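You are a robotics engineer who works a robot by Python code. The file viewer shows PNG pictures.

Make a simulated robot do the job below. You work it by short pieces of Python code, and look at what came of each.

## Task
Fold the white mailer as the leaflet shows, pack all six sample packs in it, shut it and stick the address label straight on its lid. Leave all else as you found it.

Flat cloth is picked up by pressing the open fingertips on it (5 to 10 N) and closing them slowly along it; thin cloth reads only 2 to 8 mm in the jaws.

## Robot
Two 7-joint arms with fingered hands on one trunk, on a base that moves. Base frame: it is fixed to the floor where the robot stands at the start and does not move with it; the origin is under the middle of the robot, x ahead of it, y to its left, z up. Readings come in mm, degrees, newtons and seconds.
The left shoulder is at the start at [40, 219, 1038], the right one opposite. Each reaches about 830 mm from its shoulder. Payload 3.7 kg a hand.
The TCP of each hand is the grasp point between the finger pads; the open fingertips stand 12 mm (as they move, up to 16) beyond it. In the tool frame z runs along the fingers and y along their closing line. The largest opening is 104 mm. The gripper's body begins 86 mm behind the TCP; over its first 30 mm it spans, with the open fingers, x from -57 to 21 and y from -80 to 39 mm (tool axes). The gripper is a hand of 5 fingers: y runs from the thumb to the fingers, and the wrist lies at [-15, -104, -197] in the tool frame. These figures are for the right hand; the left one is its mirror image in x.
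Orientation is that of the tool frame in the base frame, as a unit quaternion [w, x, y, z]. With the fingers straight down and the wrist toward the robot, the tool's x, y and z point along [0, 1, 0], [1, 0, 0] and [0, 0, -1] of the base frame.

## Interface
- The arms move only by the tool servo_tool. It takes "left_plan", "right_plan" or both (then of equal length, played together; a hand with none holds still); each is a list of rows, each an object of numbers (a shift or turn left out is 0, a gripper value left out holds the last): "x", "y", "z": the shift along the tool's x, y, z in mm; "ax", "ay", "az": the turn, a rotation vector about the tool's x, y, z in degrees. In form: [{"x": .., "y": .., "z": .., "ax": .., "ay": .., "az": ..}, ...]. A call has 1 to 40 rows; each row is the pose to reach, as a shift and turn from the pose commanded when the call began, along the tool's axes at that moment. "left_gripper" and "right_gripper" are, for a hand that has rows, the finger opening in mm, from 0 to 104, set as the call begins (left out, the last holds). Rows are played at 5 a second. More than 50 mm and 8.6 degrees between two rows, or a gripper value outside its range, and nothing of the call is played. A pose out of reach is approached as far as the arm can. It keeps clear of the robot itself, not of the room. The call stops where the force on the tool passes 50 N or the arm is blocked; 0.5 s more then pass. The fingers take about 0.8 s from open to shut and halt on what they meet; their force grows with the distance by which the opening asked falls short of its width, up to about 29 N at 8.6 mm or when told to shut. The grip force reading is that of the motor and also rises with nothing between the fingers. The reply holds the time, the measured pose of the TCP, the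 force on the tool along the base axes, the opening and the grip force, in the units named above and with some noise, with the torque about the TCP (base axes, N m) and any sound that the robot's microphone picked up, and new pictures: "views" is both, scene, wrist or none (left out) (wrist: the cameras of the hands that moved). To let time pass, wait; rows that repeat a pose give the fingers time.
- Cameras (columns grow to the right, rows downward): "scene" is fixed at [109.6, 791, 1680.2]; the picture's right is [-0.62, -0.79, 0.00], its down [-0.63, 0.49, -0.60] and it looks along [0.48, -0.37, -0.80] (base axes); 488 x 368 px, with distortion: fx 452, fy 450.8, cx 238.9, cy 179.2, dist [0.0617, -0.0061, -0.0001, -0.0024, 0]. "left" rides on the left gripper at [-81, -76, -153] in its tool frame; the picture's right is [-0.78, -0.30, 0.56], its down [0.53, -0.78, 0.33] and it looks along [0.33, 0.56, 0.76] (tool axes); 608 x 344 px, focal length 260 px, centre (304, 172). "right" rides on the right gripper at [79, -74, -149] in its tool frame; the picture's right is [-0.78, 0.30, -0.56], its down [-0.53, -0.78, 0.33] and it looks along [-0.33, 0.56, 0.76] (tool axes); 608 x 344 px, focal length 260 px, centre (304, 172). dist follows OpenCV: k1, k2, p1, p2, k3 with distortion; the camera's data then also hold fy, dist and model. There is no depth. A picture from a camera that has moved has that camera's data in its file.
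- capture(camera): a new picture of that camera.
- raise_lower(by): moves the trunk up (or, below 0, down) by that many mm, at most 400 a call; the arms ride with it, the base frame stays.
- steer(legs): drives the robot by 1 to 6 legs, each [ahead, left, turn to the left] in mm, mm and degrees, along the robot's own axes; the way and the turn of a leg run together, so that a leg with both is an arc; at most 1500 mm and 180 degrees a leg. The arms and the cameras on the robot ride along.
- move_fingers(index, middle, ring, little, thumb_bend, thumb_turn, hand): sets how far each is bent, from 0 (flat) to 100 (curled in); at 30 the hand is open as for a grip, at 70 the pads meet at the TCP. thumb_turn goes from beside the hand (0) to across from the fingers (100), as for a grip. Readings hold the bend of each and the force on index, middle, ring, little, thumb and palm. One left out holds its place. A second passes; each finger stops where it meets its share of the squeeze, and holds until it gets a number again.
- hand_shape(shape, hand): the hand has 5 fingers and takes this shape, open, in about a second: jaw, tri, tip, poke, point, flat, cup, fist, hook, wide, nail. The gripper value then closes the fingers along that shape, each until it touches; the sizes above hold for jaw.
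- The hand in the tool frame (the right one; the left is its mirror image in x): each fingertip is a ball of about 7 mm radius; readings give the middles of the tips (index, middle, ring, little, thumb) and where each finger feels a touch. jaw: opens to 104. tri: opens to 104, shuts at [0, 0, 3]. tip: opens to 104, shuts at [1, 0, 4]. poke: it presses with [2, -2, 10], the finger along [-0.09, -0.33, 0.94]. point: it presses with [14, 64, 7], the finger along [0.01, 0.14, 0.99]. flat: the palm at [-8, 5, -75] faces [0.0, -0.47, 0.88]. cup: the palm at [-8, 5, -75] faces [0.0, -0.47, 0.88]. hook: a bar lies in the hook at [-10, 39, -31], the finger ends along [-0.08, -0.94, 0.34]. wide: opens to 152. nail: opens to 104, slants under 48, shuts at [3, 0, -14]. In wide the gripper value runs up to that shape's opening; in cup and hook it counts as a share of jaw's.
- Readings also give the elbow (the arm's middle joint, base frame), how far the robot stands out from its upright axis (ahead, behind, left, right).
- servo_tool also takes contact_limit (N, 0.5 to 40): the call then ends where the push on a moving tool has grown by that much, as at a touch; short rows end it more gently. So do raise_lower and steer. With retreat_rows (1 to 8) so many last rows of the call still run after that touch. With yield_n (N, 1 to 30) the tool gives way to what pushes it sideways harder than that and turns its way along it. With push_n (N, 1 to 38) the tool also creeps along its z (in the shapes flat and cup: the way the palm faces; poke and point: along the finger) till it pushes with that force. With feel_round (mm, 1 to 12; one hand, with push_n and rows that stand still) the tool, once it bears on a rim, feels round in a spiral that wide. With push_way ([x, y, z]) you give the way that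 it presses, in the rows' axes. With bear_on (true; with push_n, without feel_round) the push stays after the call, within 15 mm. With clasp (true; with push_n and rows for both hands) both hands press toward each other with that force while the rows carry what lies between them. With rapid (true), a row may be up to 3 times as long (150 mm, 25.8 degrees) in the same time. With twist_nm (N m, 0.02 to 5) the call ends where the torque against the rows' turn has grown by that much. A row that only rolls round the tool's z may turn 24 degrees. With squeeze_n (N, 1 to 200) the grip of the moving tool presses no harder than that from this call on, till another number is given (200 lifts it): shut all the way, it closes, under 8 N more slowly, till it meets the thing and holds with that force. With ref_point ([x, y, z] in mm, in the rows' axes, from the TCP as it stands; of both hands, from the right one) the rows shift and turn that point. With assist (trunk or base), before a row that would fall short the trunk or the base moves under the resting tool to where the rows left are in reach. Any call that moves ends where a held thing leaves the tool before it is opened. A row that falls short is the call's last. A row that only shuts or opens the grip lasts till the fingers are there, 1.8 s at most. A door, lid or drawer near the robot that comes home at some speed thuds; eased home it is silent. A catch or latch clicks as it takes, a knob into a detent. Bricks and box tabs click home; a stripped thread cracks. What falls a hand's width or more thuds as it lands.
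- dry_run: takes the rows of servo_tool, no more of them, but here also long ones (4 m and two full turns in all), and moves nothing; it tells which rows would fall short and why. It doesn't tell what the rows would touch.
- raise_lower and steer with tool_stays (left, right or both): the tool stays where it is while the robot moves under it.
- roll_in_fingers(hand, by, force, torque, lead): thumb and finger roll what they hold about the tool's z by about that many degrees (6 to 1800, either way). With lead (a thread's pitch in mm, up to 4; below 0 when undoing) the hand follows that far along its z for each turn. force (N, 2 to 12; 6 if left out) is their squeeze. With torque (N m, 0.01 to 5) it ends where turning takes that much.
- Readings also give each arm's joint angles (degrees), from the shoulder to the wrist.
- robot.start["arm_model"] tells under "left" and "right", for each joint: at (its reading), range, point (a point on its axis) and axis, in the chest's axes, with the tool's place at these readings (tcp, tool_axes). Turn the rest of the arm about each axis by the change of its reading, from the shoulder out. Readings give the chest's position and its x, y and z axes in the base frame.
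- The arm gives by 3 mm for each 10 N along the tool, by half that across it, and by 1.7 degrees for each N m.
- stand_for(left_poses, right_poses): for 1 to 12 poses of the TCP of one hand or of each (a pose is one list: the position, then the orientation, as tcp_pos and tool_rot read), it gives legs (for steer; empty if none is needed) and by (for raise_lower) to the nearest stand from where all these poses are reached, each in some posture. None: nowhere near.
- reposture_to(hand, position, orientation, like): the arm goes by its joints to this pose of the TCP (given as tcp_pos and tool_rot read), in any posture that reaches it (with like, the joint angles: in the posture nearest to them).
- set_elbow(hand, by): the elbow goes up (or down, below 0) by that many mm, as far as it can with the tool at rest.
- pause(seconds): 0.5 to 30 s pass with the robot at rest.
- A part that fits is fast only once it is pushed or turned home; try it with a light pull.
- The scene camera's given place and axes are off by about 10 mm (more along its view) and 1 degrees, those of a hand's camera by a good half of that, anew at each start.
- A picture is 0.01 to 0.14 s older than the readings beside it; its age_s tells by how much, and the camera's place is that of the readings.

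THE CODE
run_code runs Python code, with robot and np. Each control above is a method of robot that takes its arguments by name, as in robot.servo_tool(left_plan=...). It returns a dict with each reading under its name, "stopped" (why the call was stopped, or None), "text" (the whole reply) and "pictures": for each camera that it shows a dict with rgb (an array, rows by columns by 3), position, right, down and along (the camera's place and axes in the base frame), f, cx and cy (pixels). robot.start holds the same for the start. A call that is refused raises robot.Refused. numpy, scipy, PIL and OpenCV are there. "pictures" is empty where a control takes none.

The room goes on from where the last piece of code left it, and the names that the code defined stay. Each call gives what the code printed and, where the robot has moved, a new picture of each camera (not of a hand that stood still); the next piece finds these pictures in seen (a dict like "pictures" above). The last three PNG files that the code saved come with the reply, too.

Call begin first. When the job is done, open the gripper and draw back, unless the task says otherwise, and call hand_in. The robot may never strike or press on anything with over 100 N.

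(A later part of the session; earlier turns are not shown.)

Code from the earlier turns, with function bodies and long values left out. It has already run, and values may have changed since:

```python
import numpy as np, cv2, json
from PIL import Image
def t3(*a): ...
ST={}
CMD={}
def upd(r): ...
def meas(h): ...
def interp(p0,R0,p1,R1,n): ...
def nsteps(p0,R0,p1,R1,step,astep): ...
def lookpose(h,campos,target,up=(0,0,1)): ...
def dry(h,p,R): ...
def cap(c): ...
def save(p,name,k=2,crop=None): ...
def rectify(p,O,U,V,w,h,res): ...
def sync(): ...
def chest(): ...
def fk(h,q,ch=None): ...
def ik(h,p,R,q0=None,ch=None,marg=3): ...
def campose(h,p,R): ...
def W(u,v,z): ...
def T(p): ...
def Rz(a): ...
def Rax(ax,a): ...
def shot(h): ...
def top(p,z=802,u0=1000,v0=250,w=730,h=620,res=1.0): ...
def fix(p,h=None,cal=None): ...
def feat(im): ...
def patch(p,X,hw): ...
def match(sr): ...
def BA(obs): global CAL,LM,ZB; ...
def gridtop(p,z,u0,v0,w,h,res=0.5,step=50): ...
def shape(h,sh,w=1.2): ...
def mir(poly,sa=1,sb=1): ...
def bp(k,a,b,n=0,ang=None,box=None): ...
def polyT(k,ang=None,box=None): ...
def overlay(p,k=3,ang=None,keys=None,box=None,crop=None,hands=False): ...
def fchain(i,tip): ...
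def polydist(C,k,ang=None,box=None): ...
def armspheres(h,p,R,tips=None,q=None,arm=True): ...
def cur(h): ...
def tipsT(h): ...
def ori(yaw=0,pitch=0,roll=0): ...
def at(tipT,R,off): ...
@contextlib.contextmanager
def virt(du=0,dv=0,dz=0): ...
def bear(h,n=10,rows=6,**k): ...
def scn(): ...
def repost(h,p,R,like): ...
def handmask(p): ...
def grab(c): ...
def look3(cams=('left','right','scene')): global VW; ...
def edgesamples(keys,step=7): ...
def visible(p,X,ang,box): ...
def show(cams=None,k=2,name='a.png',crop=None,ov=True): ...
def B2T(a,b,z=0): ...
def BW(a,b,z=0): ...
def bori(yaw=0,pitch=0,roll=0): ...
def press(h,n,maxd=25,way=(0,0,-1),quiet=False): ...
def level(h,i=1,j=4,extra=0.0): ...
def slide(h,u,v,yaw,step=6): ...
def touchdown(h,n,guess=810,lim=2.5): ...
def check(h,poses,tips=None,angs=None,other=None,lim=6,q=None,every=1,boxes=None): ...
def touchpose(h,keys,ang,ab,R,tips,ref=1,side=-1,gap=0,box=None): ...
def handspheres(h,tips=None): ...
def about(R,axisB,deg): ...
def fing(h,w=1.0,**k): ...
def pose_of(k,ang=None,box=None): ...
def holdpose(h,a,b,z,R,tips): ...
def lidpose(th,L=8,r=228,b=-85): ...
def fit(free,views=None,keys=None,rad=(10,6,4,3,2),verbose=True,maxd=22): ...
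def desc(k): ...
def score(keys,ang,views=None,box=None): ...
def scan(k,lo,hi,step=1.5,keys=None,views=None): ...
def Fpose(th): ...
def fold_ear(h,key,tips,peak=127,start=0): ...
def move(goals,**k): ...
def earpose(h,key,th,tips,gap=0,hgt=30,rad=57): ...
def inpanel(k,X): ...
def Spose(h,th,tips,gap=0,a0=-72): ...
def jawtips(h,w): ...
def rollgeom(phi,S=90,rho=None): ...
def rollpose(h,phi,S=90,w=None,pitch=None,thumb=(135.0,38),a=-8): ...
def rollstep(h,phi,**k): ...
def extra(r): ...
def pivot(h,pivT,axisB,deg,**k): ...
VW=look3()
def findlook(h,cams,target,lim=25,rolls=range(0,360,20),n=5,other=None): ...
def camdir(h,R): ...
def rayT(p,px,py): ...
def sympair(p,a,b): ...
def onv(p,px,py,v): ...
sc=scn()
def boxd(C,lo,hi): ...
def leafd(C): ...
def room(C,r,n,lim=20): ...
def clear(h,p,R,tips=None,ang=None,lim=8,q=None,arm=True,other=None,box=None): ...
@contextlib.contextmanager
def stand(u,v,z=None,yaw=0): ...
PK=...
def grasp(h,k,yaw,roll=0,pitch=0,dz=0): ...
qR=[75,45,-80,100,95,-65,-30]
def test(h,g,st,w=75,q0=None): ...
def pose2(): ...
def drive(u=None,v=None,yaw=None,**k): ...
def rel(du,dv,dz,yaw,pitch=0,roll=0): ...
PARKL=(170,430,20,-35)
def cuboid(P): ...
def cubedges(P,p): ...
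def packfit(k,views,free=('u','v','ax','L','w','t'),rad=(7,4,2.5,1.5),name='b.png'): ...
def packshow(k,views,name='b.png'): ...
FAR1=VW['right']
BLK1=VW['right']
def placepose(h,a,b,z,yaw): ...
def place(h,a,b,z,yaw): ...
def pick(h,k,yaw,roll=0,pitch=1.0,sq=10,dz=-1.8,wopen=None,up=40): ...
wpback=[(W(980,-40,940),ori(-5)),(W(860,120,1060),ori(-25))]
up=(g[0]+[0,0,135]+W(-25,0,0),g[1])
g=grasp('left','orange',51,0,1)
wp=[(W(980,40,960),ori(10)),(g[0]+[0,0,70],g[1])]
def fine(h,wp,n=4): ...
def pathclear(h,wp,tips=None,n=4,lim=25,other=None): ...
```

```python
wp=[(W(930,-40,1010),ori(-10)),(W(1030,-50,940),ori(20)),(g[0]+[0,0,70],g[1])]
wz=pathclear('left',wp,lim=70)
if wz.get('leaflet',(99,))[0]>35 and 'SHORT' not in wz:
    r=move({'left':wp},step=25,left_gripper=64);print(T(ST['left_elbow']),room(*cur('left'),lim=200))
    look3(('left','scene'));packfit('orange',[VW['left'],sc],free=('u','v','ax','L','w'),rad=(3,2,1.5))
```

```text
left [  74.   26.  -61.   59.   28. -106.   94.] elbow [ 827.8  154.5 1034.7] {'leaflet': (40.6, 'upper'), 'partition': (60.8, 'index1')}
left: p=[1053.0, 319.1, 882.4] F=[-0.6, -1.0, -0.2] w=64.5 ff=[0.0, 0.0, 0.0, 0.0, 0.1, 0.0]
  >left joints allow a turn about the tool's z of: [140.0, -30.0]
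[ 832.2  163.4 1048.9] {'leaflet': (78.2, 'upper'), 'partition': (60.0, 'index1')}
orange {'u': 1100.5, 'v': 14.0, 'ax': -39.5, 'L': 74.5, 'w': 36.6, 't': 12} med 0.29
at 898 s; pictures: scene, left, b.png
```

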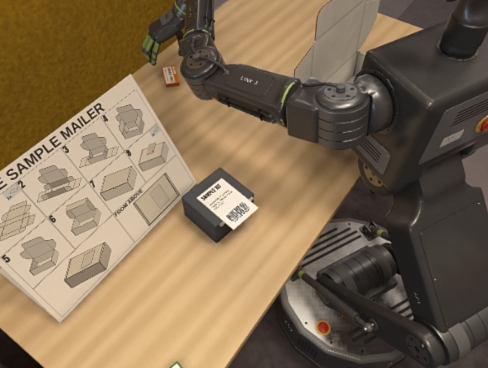

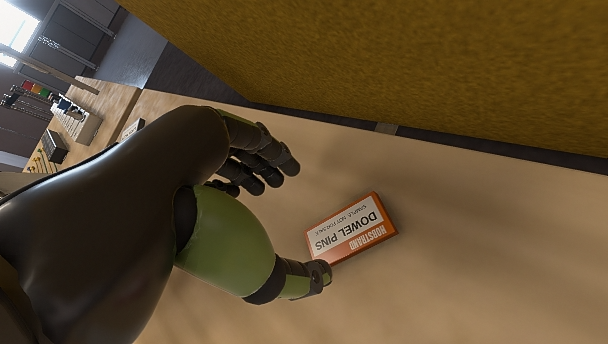

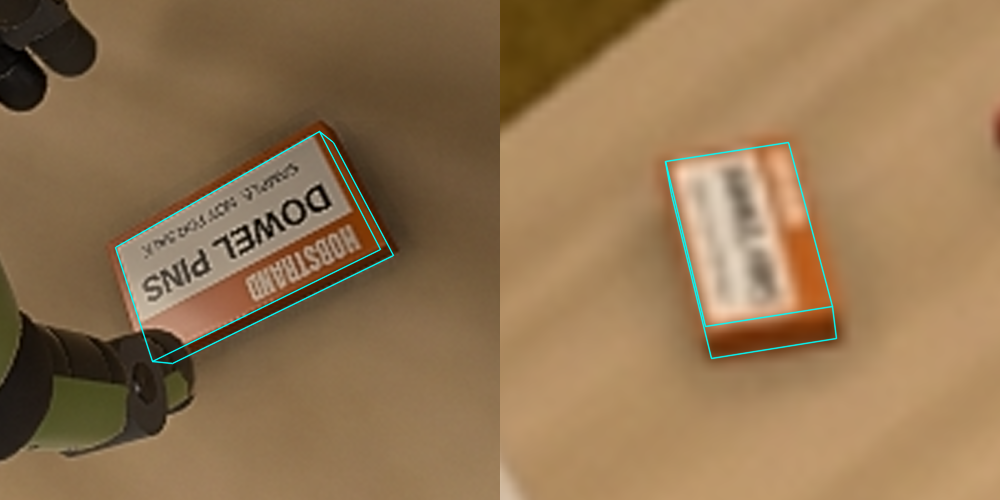

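```python
PK['orange'].update(u=1101.3,v=15,w=40,L=80)
ok=pick('left','orange',50.5)
if ok:
    wp=[(W(1030,-50,940),ori(20)),(W(930,-40,1010),ori(-10))]
    r=move({'left':wp},step=25,quiet=True)
    wp=[(W(860,110,1060),ori(-25))];print(pathclear('left',wp,lim=70))
    r=move({'left':wp},step=25,quiet=True)
    drive(150,-40)
    g=placepose('left',8,42,18.5,-90);up=(g[0]+[0,0,120]+W(-25,0,0),g[1])
    wp=[(BW(-50,190,210),bori(-70)),up]
    check('left',wp+[(g[0]+[0,0,60],g[1]),g],lim=15,other=cur('right'))
    r=move({'left':wp},step=25)
    look3();fit(['u','v','yaw']);packfit('blue',[VW['left']],free=('u','v','ax'),rad=(3,2));show()
```

```text
down None [ 0.4 -0.3  0.7] [807.6 807.2 811.7 823.2 807.2] [0.0, 0.0, 0.0, 0.1, 1.2, 0.0]
shut 31.7 [5.7, 2.4, 2.0, 0.0, 11.7, 0.1] [-0.2  0.1  0.4] [806.9 807.6 811.4 823.2 808.1]
up 31.7 [5.6, 2.5, 2.3, 0.0, 10.4, 0.1] [ 0.1 -0.7 -0.8] None
left [ 82.  81. -45. 130.  85. -94.  47.] elbow [ 710.3  415.5 1112.3] {}
{}
drive [154.1 -39.1 -25.7] z 1105.5 None []
l 0 [ 559.7    9.2 1011.7] [ 70  77 -44 133 100 -76   9]  {}
l 1 [ 581.8 -147.5  951.6] [ 70  45 -57 113  87 -74  -5]  {}
l 2 [ 606.8 -147.5  891.6] [ 64  45 -60 108  84 -68 -12]  {}
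l 3 [ 606.8 -147.5  831.6] [ 58  45 -63 106  79 -62 -16]  {}
left: p=[600.5, 19.9, 951.9] F=[-0.2, -0.2, -0.7] w=31.1 ff=[5.8, 2.8, 1.4, 0.1, 10.1, 0.0]
  >left joints allow a turn about the tool's z of: [170.0, -190.0]
{'u': 599.1, 'v': -183.2, 'yaw': -4.1} med 0.5 n 807
blue {'u': 609.2, 'v': -140.4, 'ax': -3.7, 'L': 96.4, 'w': 58, 't': 16.4, 'z0': np.float64(803.1)} med 0.45
at 919 s; pictures: scene, right, left, b.png
```

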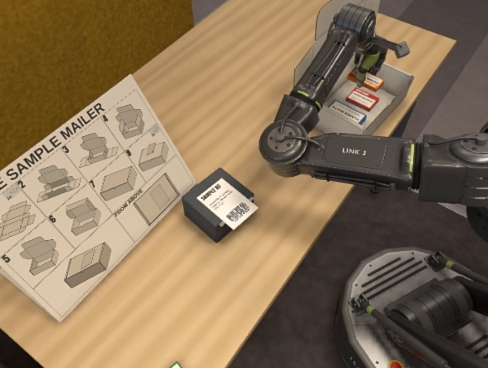

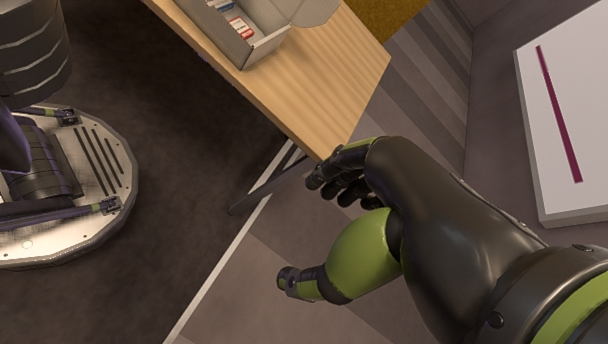

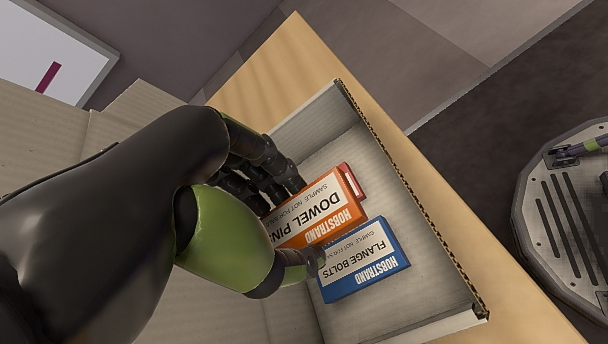

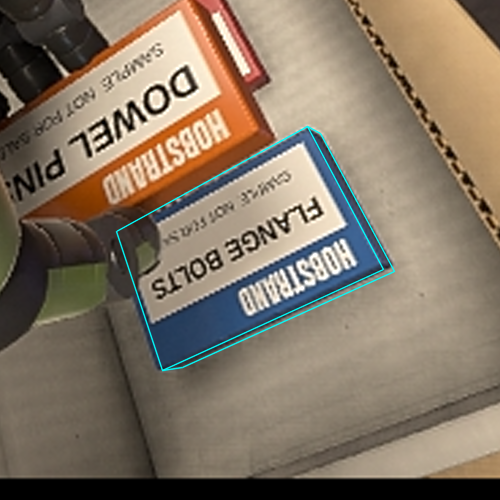

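```python
place('left',8,43,18.0,-90)
look3(('left',));save(VW['left'],'a.png',1.5)
gl=rel(*PARKL);wp=[(BW(-50,190,210),bori(-70)),gl];pathclear('left',wp)
r=move({'left':wp},step=30,quiet=True)
for st in ((400,200,None,40),(400,240,None,45),(380,240,None,45),(380,200,None,35),(400,260,None,50)):
    for yw,ro in ((88,0),(88,10)):
        g=grasp('right','yellow',yw,ro,1)
        with stand(*st):
            q,e,ea=ik('right',*g,qR);_,_,pts=fk('right',q)
            print(st,yw,ro,np.round(q).astype(int),f'e {e:.0f} sw {np.linalg.norm(pts[5]-pts[1]):.0f}',T(pts[3]).round(),clear('right',*g,jawtips('right',104),q=q,lim=80))
```

```text
near [ 0.  -0.2 -0.1] [5.8, 2.9, 1.5, 0.0, 9.9, 0.1]
touch True dz 1.8 [ 0.1 -0.  -0.6] [5.8, 2.9, 1.4, 0.0, 10.2, 0.0]
open 45.2 [0.0, 0.0, 0.0, 0.0, 0.4, 0.0] []
left [ 89. 123. -43. 115. 135. -98. -25.] elbow [ 254.9  453.4 1121.5] {}
(400, 200, None, 40) 88 0 [ 71  45 -72  56 103 -58 -47] e 0 sw 557 [ 882.   42. 1033.] {'L': (67.8, 'upper'), 'T': (67.5, 'upper'), 'Dl': (23.3, 'upper'), 'table': (2.2, 'thumb3'), 'leaflet': (51.7, 'cam'), 'rib': (72.5, 'palm'), 'foot': (78.2, 'index3'), 'partition': (67.7, 'fore')}
(400, 200, None, 40) 88 10 [ 72  37 -68  38 109 -69 -54] e 0 sw 589 [ 881.   82. 1032.] {'Dl': (34.3, 'upper'), 'table': (2.8, 'middle3'), 'leaflet': (72.2, 'fore'), 'rib': (78.4, 'index3'), 'foot': (78.7, 'index3'), 'partition': (33.3, 'fore')}
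(400, 240, None, 45) 88 0 [ 67  60 -72  68 107 -55 -47] e 0 sw 529 [ 887.   38. 1043.] {'Dl': (47.2, 'upper'), 'table': (2.2, 'thumb3'), 'leaflet': (51.7, 'cam'), 'rib': (72.5, 'palm'), 'foot': (78.2, 'index3'), 'partition': (67.7, 'fore')}
(400, 240, None, 45) 88 10 [ 67  55 -68  54 113 -66 -51] e 0 sw 562 [ 891.   69. 1035.] {'Dl': (56.2, 'upper'), 'table': (2.8, 'middle3'), 'leaflet': (72.8, 'cam'), 'rib': (78.4, 'index3'), 'foot': (78.7, 'index3'), 'partition': (33.3, 'fore')}
(380, 240, None, 45) 88 0 [ 67  57 -70  60 108 -58 -51] e 0 sw 548 [ 870.   55. 1039.] {'Dl': (44.5, 'upper'), 'table': (2.2, 'thumb3'), 'leaflet': (51.7, 'cam'), 'rib': (72.5, 'palm'), 'foot': (78.2, 'index3'), 'partition': (67.7, 'fore')}
(380, 240, None, 45) 88 10 [ 69  50 -67  44 113 -70 -57] e 0 sw 581 [ 874.   93. 1034.] {'Dl': (62.5, 'upper'), 'table': (2.8, 'middle3'), 'leaflet': (65.1, 'fore'), 'rib': (78.4, 'index3'), 'foot': (78.7, 'index3'), 'partition': (33.3, 'fore')}
(380, 200, None, 35) 88 0 [ 75  30 -70  36 104 -63 -58] e 0 sw 593 [ 847.   83. 1036.] {'Dl': (27.5, 'upper'), 'table': (2.2, 'thumb3'), 'leaflet': (51.0, 'fore'), 'rib': (72.5, 'palm'), 'foot': (78.2, 'index3'), 'partition': (67.7, 'fore')}
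(380, 200, None, 35) 88 10 [ 79  18 -65   8 106 -74 -69] e 7 sw 611 [ 834.  148. 1053.] {'Dl': (62.1, 'upper'), 'table': (2.8, 'middle3'), 'leaflet': (26.4, 'fore'), 'rib': (78.4, 'index3'), 'foot': (78.7, 'index3'), 'partition': (39.4, 'wrist')}
(400, 260, None, 50) 88 0 [ 65  72 -74  74 113 -52 -49] e 0 sw 511 [ 890.   39. 1060.] {'Dl': (66.0, 'upper'), 'table': (2.2, 'thumb3'), 'leaflet': (51.7, 'cam'), 'rib': (72.5, 'palm'), 'foot': (78.2, 'index3'), 'partition': (67.7, 'fore')}
(400, 260, None, 50) 88 10 [ 64  67 -69  62 119 -63 -52] e 0 sw 544 [ 896.   65. 1048.] {'Dl': (75.5, 'upper'), 'table': (2.8, 'middle3'), 'leaflet': (72.8, 'cam'), 'rib': (78.4, 'index3'), 'foot': (78.7, 'index3'), 'partition': (33.3, 'fore')}
at 934 s; pictures: scene, left, a.png
```

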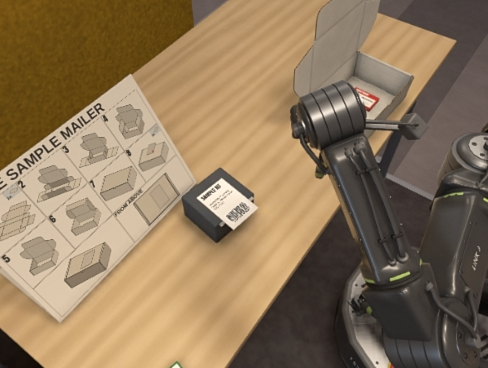

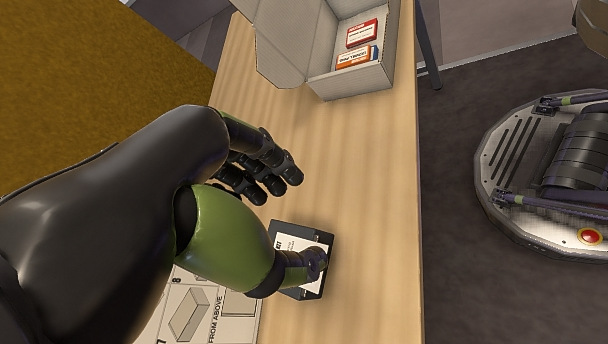

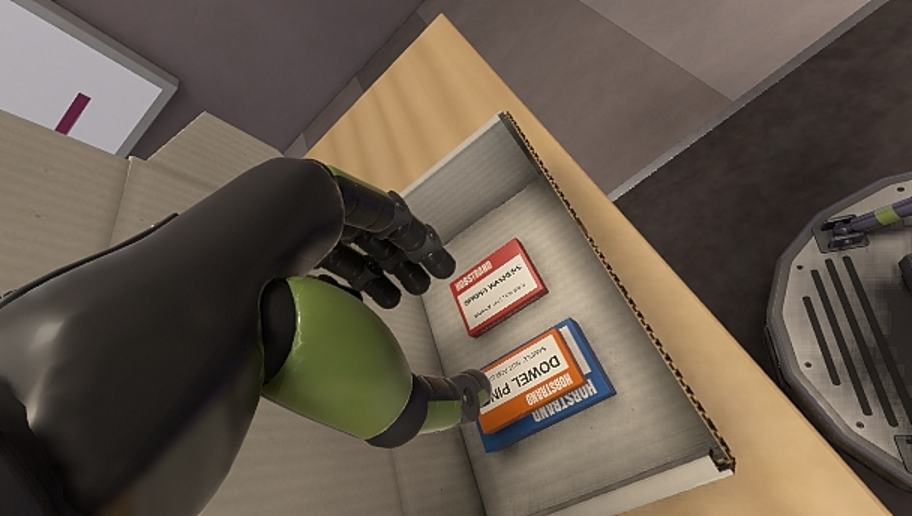

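```python
print(ST.get('trunk travel left (down, up)'))
r=upd(robot.raise_lower(by=110));sync();print(ST['chest position'],pose2())
gr=rel(350,-150,-70,45);pathclear('right',[gr],other=cur('left'))
r=move({'right':gr},right_gripper=104)
for st in ((120,260,None,-25),(120,260,None,10),(120,260,None,50),(260,260,None,50),(400,260,None,50)):
    with stand(*st):
        print(st,[(T(CMD[h][0]).round(),clear(h,*CMD[h],q=np.array(ST[h+'_joint angles']),lim=90)) for h in('left','right')])
g=grasp('right','yellow',88,0,1)
wpy=[(W(900,150,1130),ori(88)),(W(1060,130,960),ori(88)),(W(1085,200,865),ori(88)),(g[0]+[0,0,45],g[1])]
with stand(400,260,None,50): pathclear('right',wpy+[g],lim=70)
```

```text
[-340.0, 131.0]
[156.8, 5.5, 1212.0] (np.float64(152.10850099736047), np.float64(-38.46419015572796), np.float64(-25.685871256247925))
right [ 86.  60. -54. 134.  93. -82.  30.] elbow [ 131.7 -570.2 1211.7] {}
right: p=[480.2, -198.4, 1142.0] F=[0.1, 0.1, -0.3] w=97.0 ff=[0.0, 0.0, 0.0, 0.0, 0.0, 0.1]
  >right joints allow a turn about the tool's z of: [170.0, -200.0]
(120, 260, None, -25) [(array([ 456.,  579., 1231.]), {}), (array([ 375.,  -23., 1142.]), {})]
(120, 260, None, 10) [(array([ 213.,  714., 1231.]), {}), (array([ 491.,  174., 1142.]), {})]
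(120, 260, None, 50) [(array([-101.,  668., 1231.]), {}), (array([ 460.,  433., 1142.]), {})]
(260, 260, None, 50) [(array([  39.,  668., 1231.]), {}), (array([ 600.,  433., 1142.]), {})]
(400, 260, None, 50) [(array([ 179.,  668., 1231.]), {}), (array([ 740.,  433., 1142.]), {})]
right [  72.   65. -105.   63.  140.  -36.  -71.] elbow [ 900.6   79.5 1158.2] {'T': (40.3, 'upper'), 'leaflet': (29.6, 'cam'), 'partition': (56.6, 'fore'), 'table': (2.8, 'middle3')}
at 939 s; pictures: scene, right, left
```

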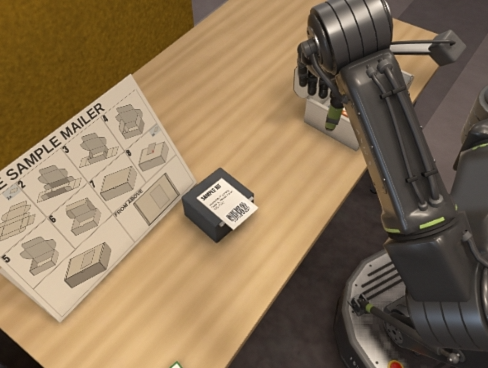

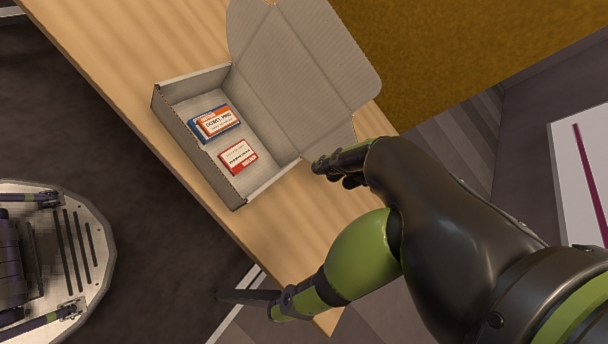

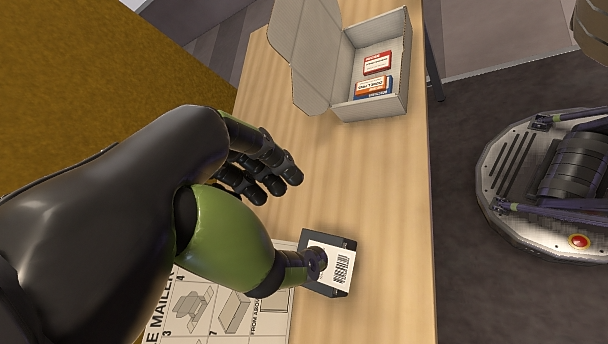

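```python
drive(120,260,50)
drive(400,265)
print(ST['right_width'],T(ST['right_elbow']),ST['right_joint angles'])
pathclear('right',wpy+[g],lim=70)
look3();show(ov=False)
```

```text
drive [121.6 259.5  49.2] z 1210.6 None []
drive [398.6 262.1  49.1] z 1211.1 None []
97.0 [ 903.5  111.2 1197.9] [81.2, 58.6, -48.2, 133.5, 92.4, -85.6, 29.5]
right [  71.   63. -103.   62.  139.  -37.  -70.] elbow [ 897.    80.  1154.2] {'T': (42.5, 'upper'), 'leaflet': (29.6, 'cam'), 'partition': (56.6, 'fore'), 'table': (2.8, 'middle3')}
at 950 s; pictures: scene, right, left
```

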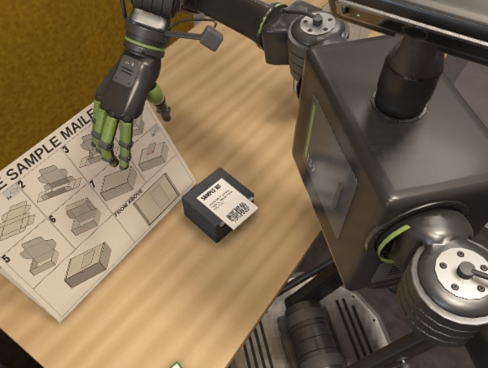

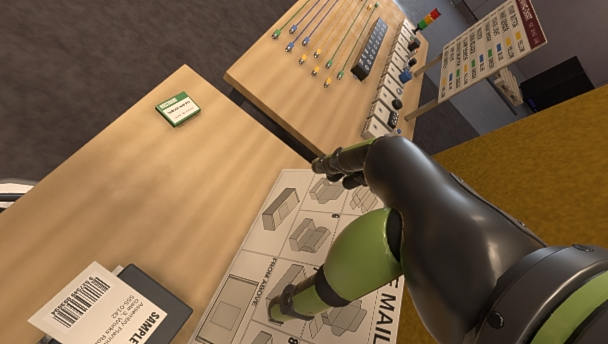

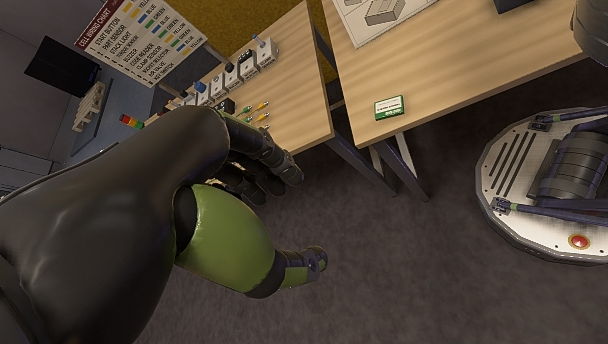

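```python
NB1,NB2=VW['right'],VW['left']
print(ST['right_fingertips'])
r=move({'right':wpy[:2]},step=25);print(T(ST['right_elbow']),clear('right',*meas('right'),q=np.array(ST['right_joint angles']),lim=90))
look3(('right',));Y1=VW['right']
packfit('yellow',[Y1,FAR1],free=('u','v','ax','L','w'),rad=(5,3,2),name='a.png')
packfit('black',[Y1,BLK1],free=('u','v','ax','L','w'),rad=(5,3,2),name='b.png')
Image.fromarray(np.vstack([cv2.resize(p['rgb'],None,fx=2,fy=2,interpolation=cv2.INTER_CUBIC) for p in(NB1,NB2)])).save('c.png')
```

```text
[[6.0, 57.0, 1.9], [-10.9, 58.8, 4.4], [-27.0, 59.7, 0.3], [-43.4, 57.4, -20.0], [0.2, -59.1, 1.0]]
right: p=[983.6, 419.9, 958.8] F=[-0.4, -0.4, -0.4] w=97.0 ff=[0.0, 0.0, 0.0, 0.0, 0.1, 0.0]
  >right joints allow a turn about the tool's z of: [50.0, -110.0]
[ 803.9  -83.5 1221.1] {'T': (64.8, 'upper'), 'partition': (78.8, 'fore')}
yellow {'u': 1080.1, 'v': 360.9, 'ax': 88.2, 'L': 86.6, 'w': 38.3, 't': 11} med 0.19
black {'u': 1074.4, 'v': 644.9, 'ax': -53.2, 'L': 83.1, 'w': 53.7, 't': 13} med 0.18
at 957 s; pictures: scene, right, a.png, b.png, c.png
```

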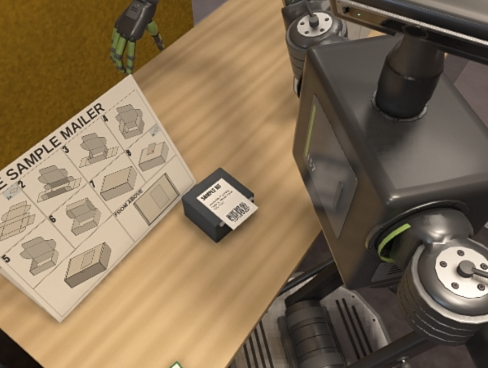

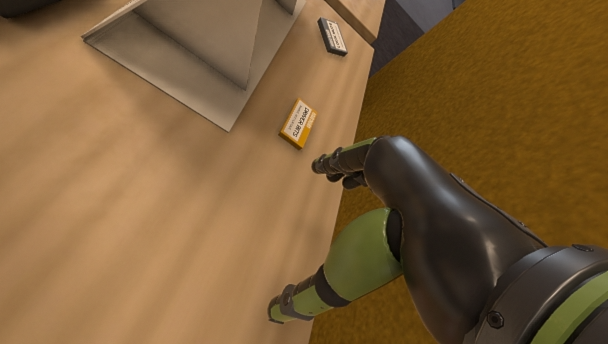

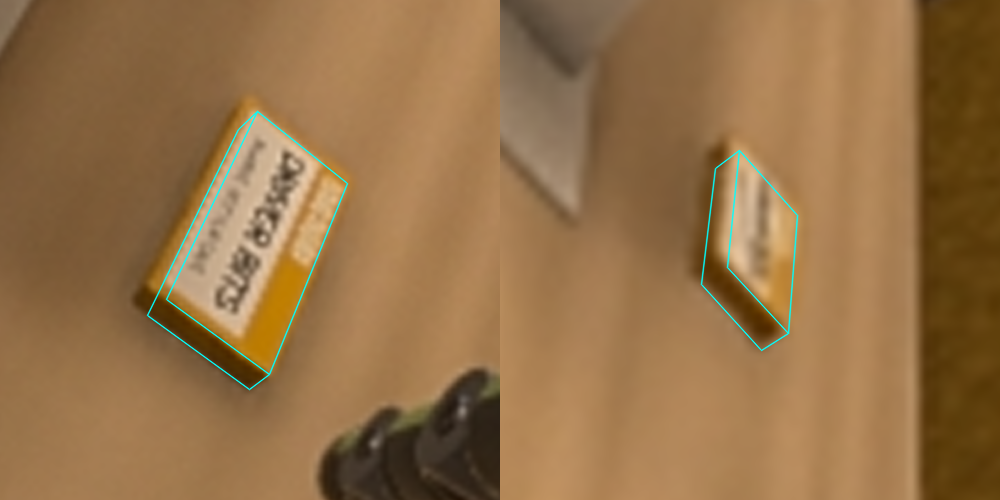

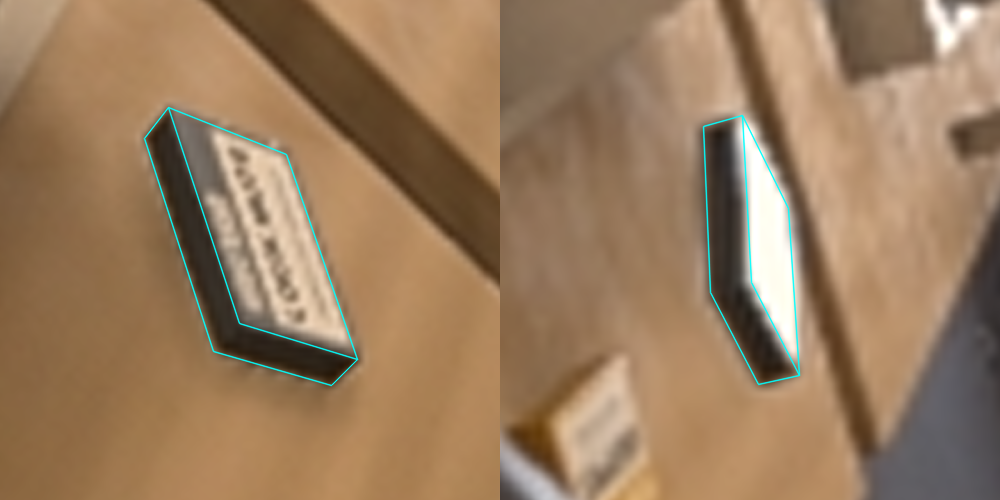

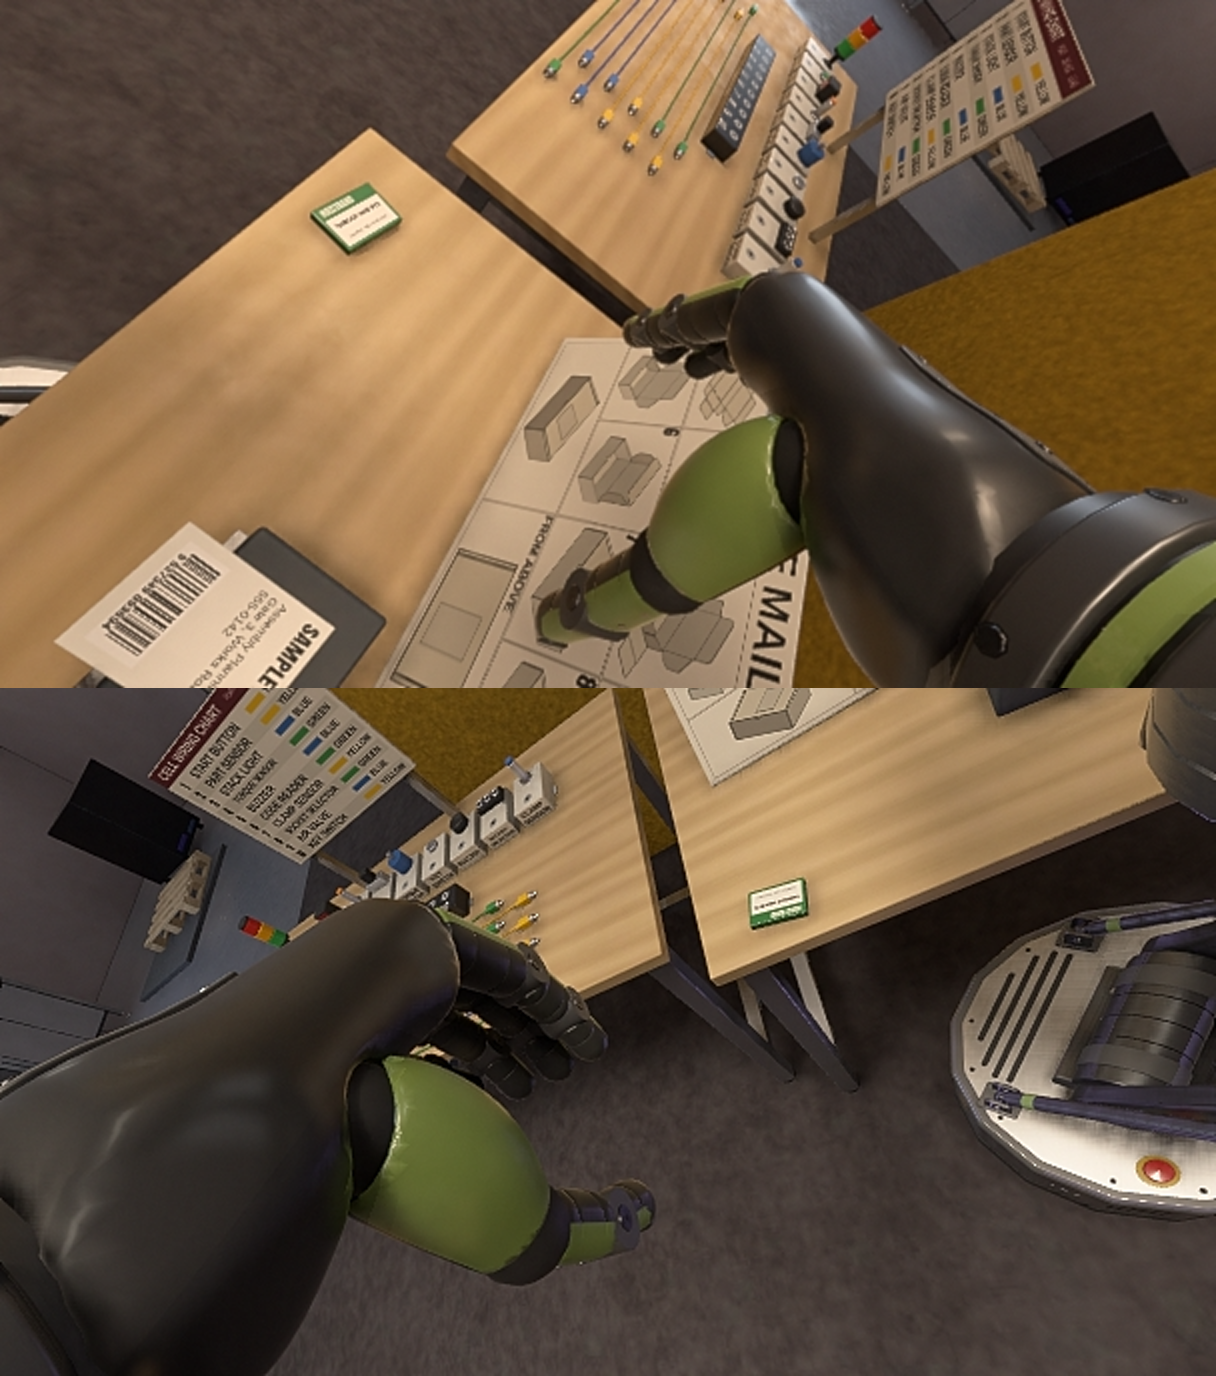

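```python
PK['yellow'].update(u=1077.5,v=363,L=90,w=45)
g=grasp('right','yellow',88,0,1)
wp=[(W(1085,200,865),ori(88)),(g[0]+[0,0,40],g[1])]
wz=pathclear('right',wp+[g],lim=70)
r=move({'right':wp[:1]},step=20,quiet=True);print(T(ST['right_elbow']),clear('right',*meas('right'),q=np.array(ST['right_joint angles']),lim=90))
Y2=grab('right')
r=move({'right':wp[1:]},step=15,contact_limit=5);print(T(ST['right_elbow']),clear('right',*meas('right'),q=np.array(ST['right_joint angles']),lim=90))
Y3=grab('right')
packfit('yellow',[Y1,Y2,Y3],rad=(2.5,2,1.5),name='a.png')
packfit('black',[Y1,Y2,Y3],rad=(2.5,2,1.5),name='b.png')
```

```text
right [ 67.  63. -96.  61. 134. -39. -68.] elbow [ 895.7   78.2 1144.4] {'partition': (56.6, 'fore'), 'table': (2.8, 'middle3'), 'leaflet': (33.4, 'cam')}
[ 854.9  -20.  1192.3] {'table': (54.8, 'middle3'), 'partition': (56.6, 'fore')}
right: p=[933.5, 650.1, 853.0] F=[0.4, -0.8, 0.4] w=97.0 ff=[0.1, 0.1, 0.0, 0.0, 0.0, 0.1]
  >right joints allow a turn about the tool's z of: [20.0, -40.0]
[ 895.1   70.3 1168.9] {'table': (42.6, 'middle3'), 'leaflet': (34.7, 'cam'), 'rib': (79.3, 'index1'), 'partition': (64.3, 'fore')}
yellow {'u': 1080.8, 'v': 361.6, 'ax': 87.5, 'L': 91.4, 'w': 40.5, 't': 7.2} med 0.29
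black {'u': 1075.0, 'v': 643.7, 'ax': -54.1, 'L': 84.4, 'w': 53.5, 't': 11.6} med 0.22
at 970 s; pictures: scene, right, a.png, b.png
```

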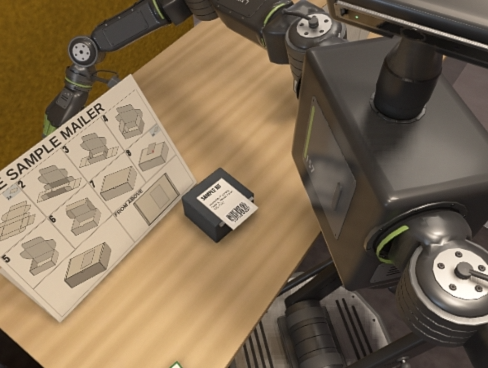

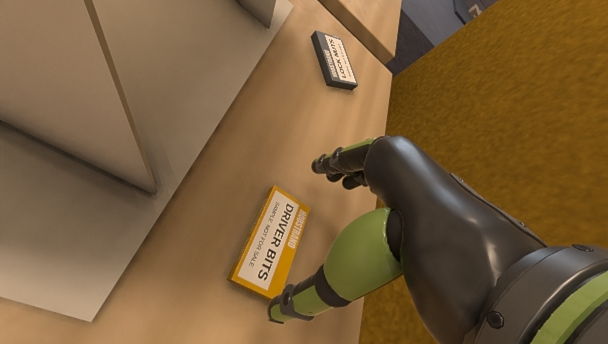

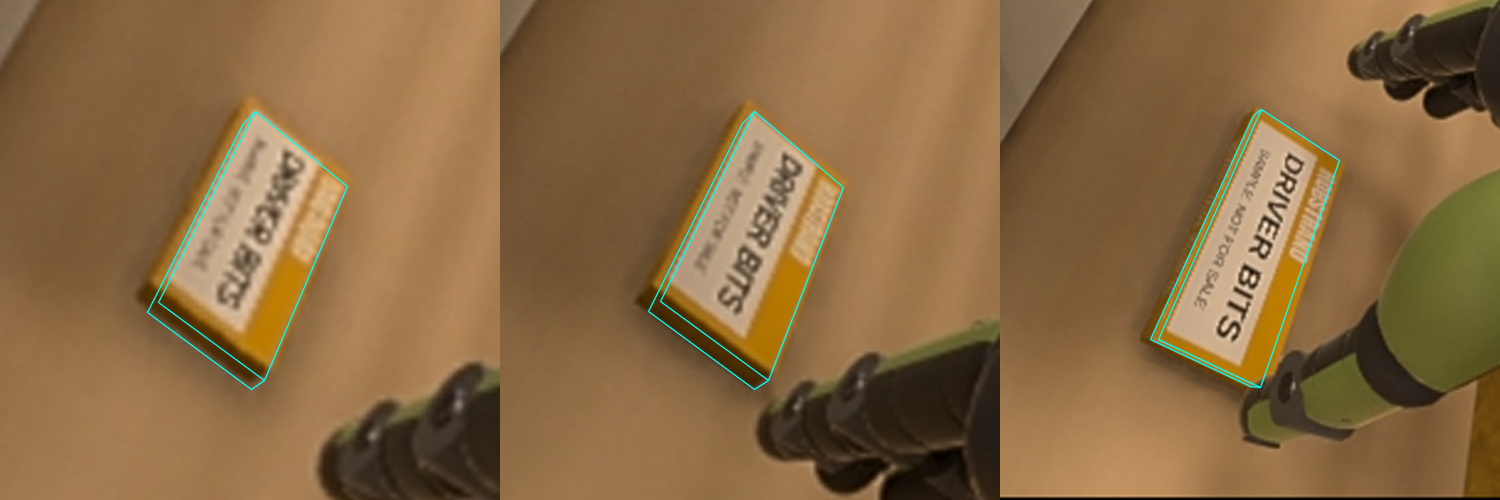

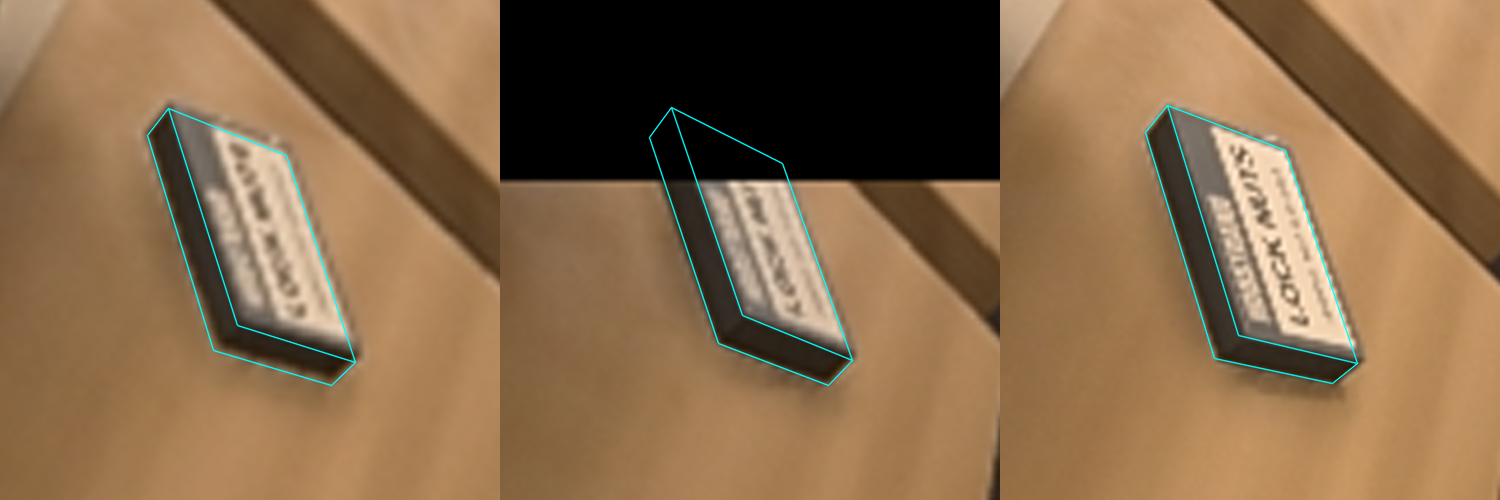

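```python
ims=[gridtop(p,811,1125,430,140,90,res=0.14,step=10) for p in(Y3,Y2)]
Image.fromarray(np.vstack(ims)).save('a.png');print(tipsT('right'))
```

```text
[[1073.6  421.   851.9]
 [1090.6  422.3  849.6]
 [1106.7  422.6  853.8]
 [1122.8  419.5  874.2]
 [1075.7  304.8  851.1]]
at 970 s; pictures: a.png
```

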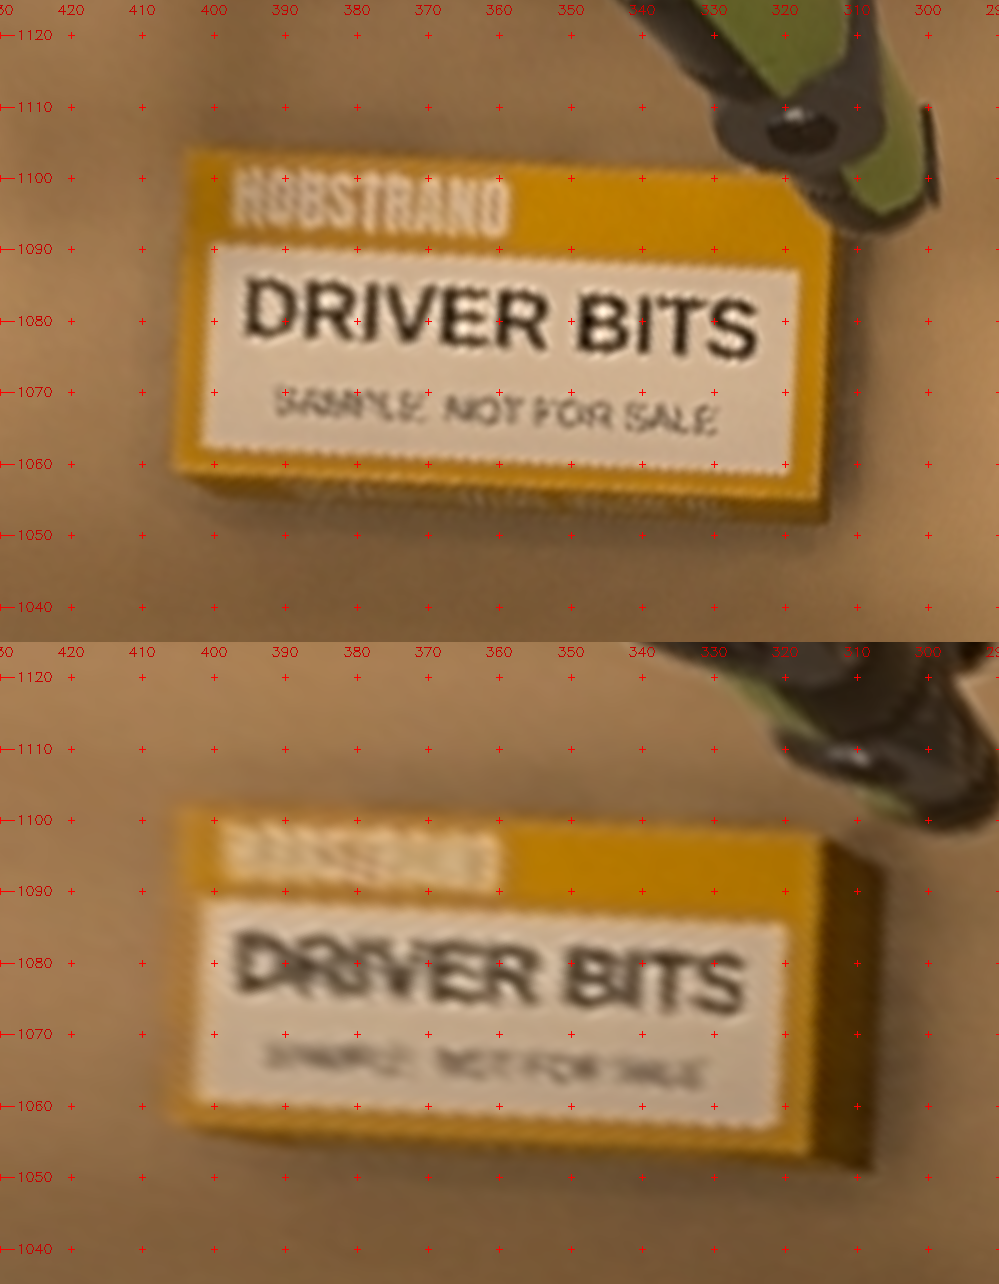

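```python
PK['yellow'].update(u=1079.5,v=360.0,L=90.5,w=45,t=12.5,ax=87.7)
ok=pick('right','yellow',87.7,pitch=1.0,wopen=104,up=22,dz=-1.0)
Y4=grab('right');save(Y4,'a.png',2)
print(clear('right',*meas('right'),q=np.array(ST['right_joint angles']),lim=90))
```

```text
down None [-0.4 -0.2 -0.2] [810.3 807.7 811.8 832.  809.2] [0.0, 0.0, 0.0, 0.0, 0.0, 0.0]
shut 88.6 [3.5, 4.6, 0.0, 0.1, 8.1, 0.1] [ 0.6 -0.2  0.1] [807.4 808.4 812.  827.1 808. ]
up 88.9 [3.0, 4.0, 0.0, 0.0, 7.1, 0.0] [ 0.6  0.6 -0.3] None
{'table': (36.7, 'thumb3'), 'leaflet': (39.2, 'cam'), 'rib': (81.5, 'index1'), 'partition': (63.1, 'fore')}
at 980 s; pictures: scene, right, a.png
```

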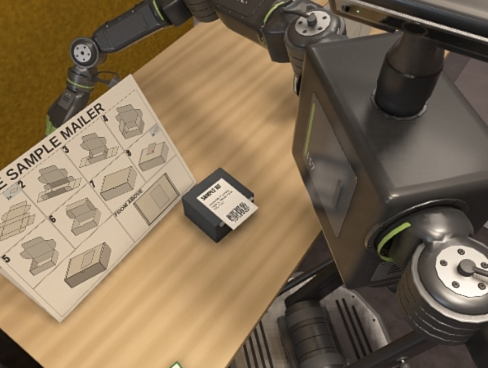

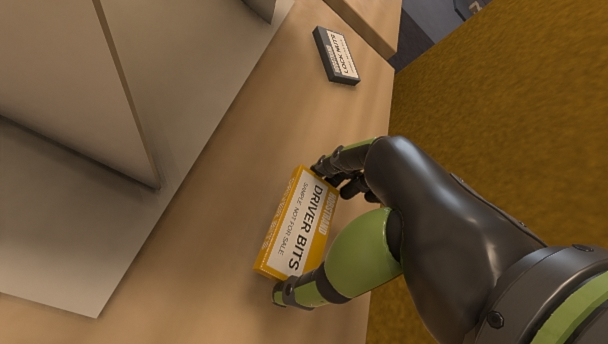

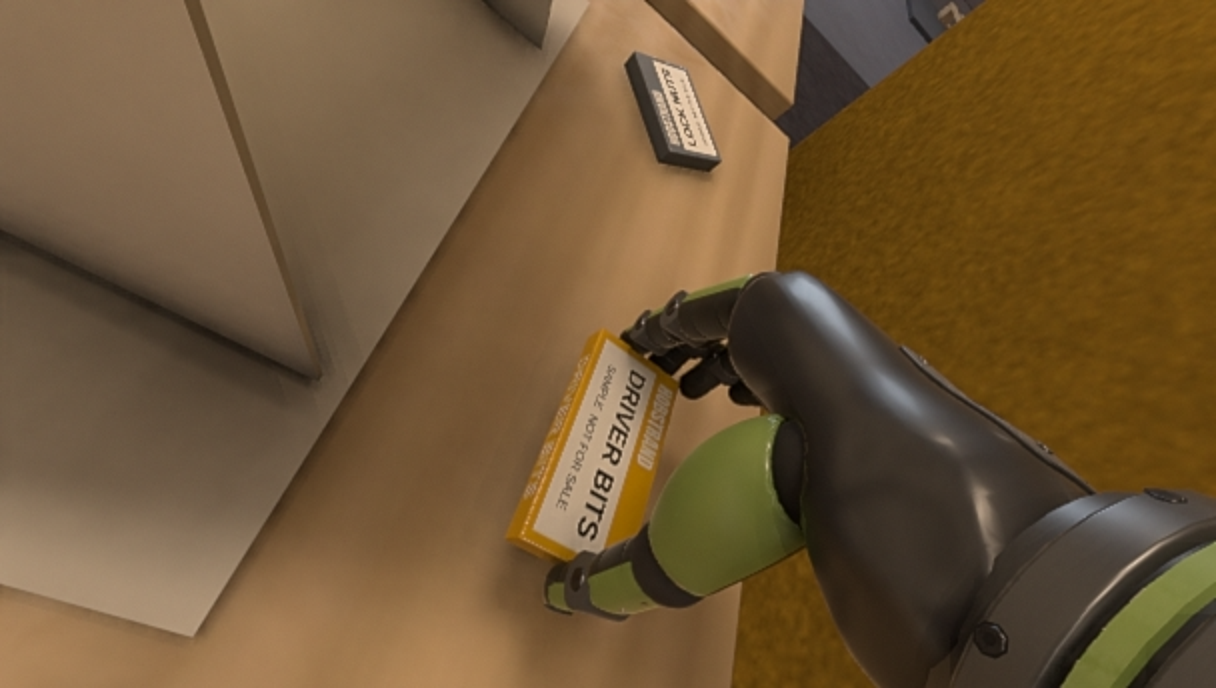

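```python
wp=[(W(1085,200,860),ori(88,1)),(W(1060,130,960),ori(88)),(W(900,150,1130),ori(88)),(W(760,380,1140),ori(88))]
pathclear('right',wp,lim=70)
r=move({'right':wp[:1]},step=15,quiet=True);r=move({'right':wp[1:]},step=22)
drive(120,262)
drive(yaw=0)
print(T(CMD['right'][0]),T(CMD['left'][0]),ST['right_width'],ST['right_finger forces'])
```

```text
right [ 78.  70. -43. 139.  96. -84.  30.] elbow [ 891.6   43.8 1202.3] {'table': (39.7, 'thumb3'), 'leaflet': (45.1, 'cam'), 'partition': (56.7, 'fore'), 'T': (64.9, 'upper')}
right: p=[621.9, 577.5, 1140.7] F=[-0.1, -0.1, -1.4] w=89.9 ff=[3.8, 3.6, 0.1, 0.0, 7.6, 0.1]
  >right joints allow a turn about the tool's z of: [20.0, -200.0]
drive [119.4 262.5  49.2] z 1212.2 None []
drive [120.7 260.4   0.7] z 1212.2 None []
[ 450.8   69.2 1139.8] [ 286.7  695.  1231.4] 87.3 [3.8, 3.7, 0.1, 0.1, 7.5, 0.1]
at 996 s; pictures: scene, right, left
```

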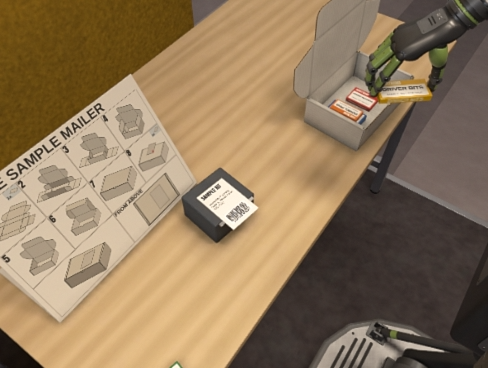

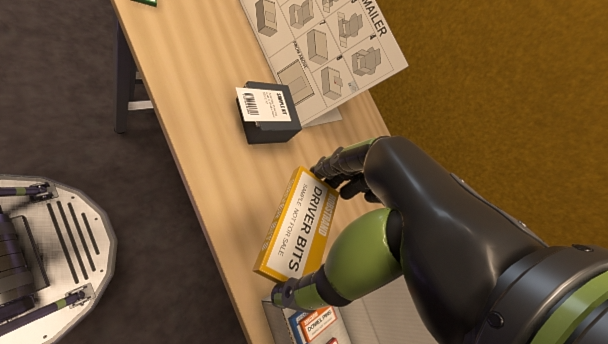

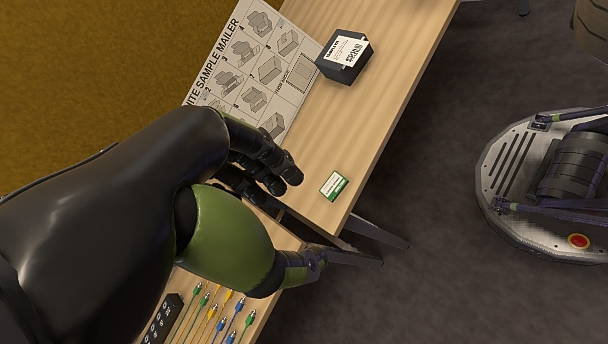

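```python
G0=grab('left')
packfit('green',[G0,NB1,NB2],free=('u','v','ax'),rad=(5,3,2),name='a.png')
g=grasp('left','green',PK['green']['ax']-90,0,1)
wp=[(W(500,660,1100),ori(-20)),(g[0]+[0,0,70],g[1])]
pathclear('left',wp+[g],jawtips('left',70),other=cur('right'))
r=move({'left':wp},left_gripper=72)
G1=grab('left');Image.fromarray(gridtop(G1,812,590,710,130,100,res=0.14,step=10)).save('b.png')
```

```text
green {'u': 540.2, 'v': 648.9, 'ax': 80.5, 'L': 68, 'w': 48, 't': 15} med 0.66
left [ 43.  80. -78. 106.  43. -27.  42.] elbow [ 209.3  787.3 1160.8] {'table': (2.5, 'thumb3')}
left: p=[339.3, 769.8, 881.0] F=[0.0, -0.1, -0.3] w=74.7 ff=[0.1, 0.0, 0.1, 0.0, 0.0, 0.1]
  >left joints allow a turn about the tool's z of: [0.0, -140.0]
at 1000 s; pictures: scene, left, a.png, b.png
```

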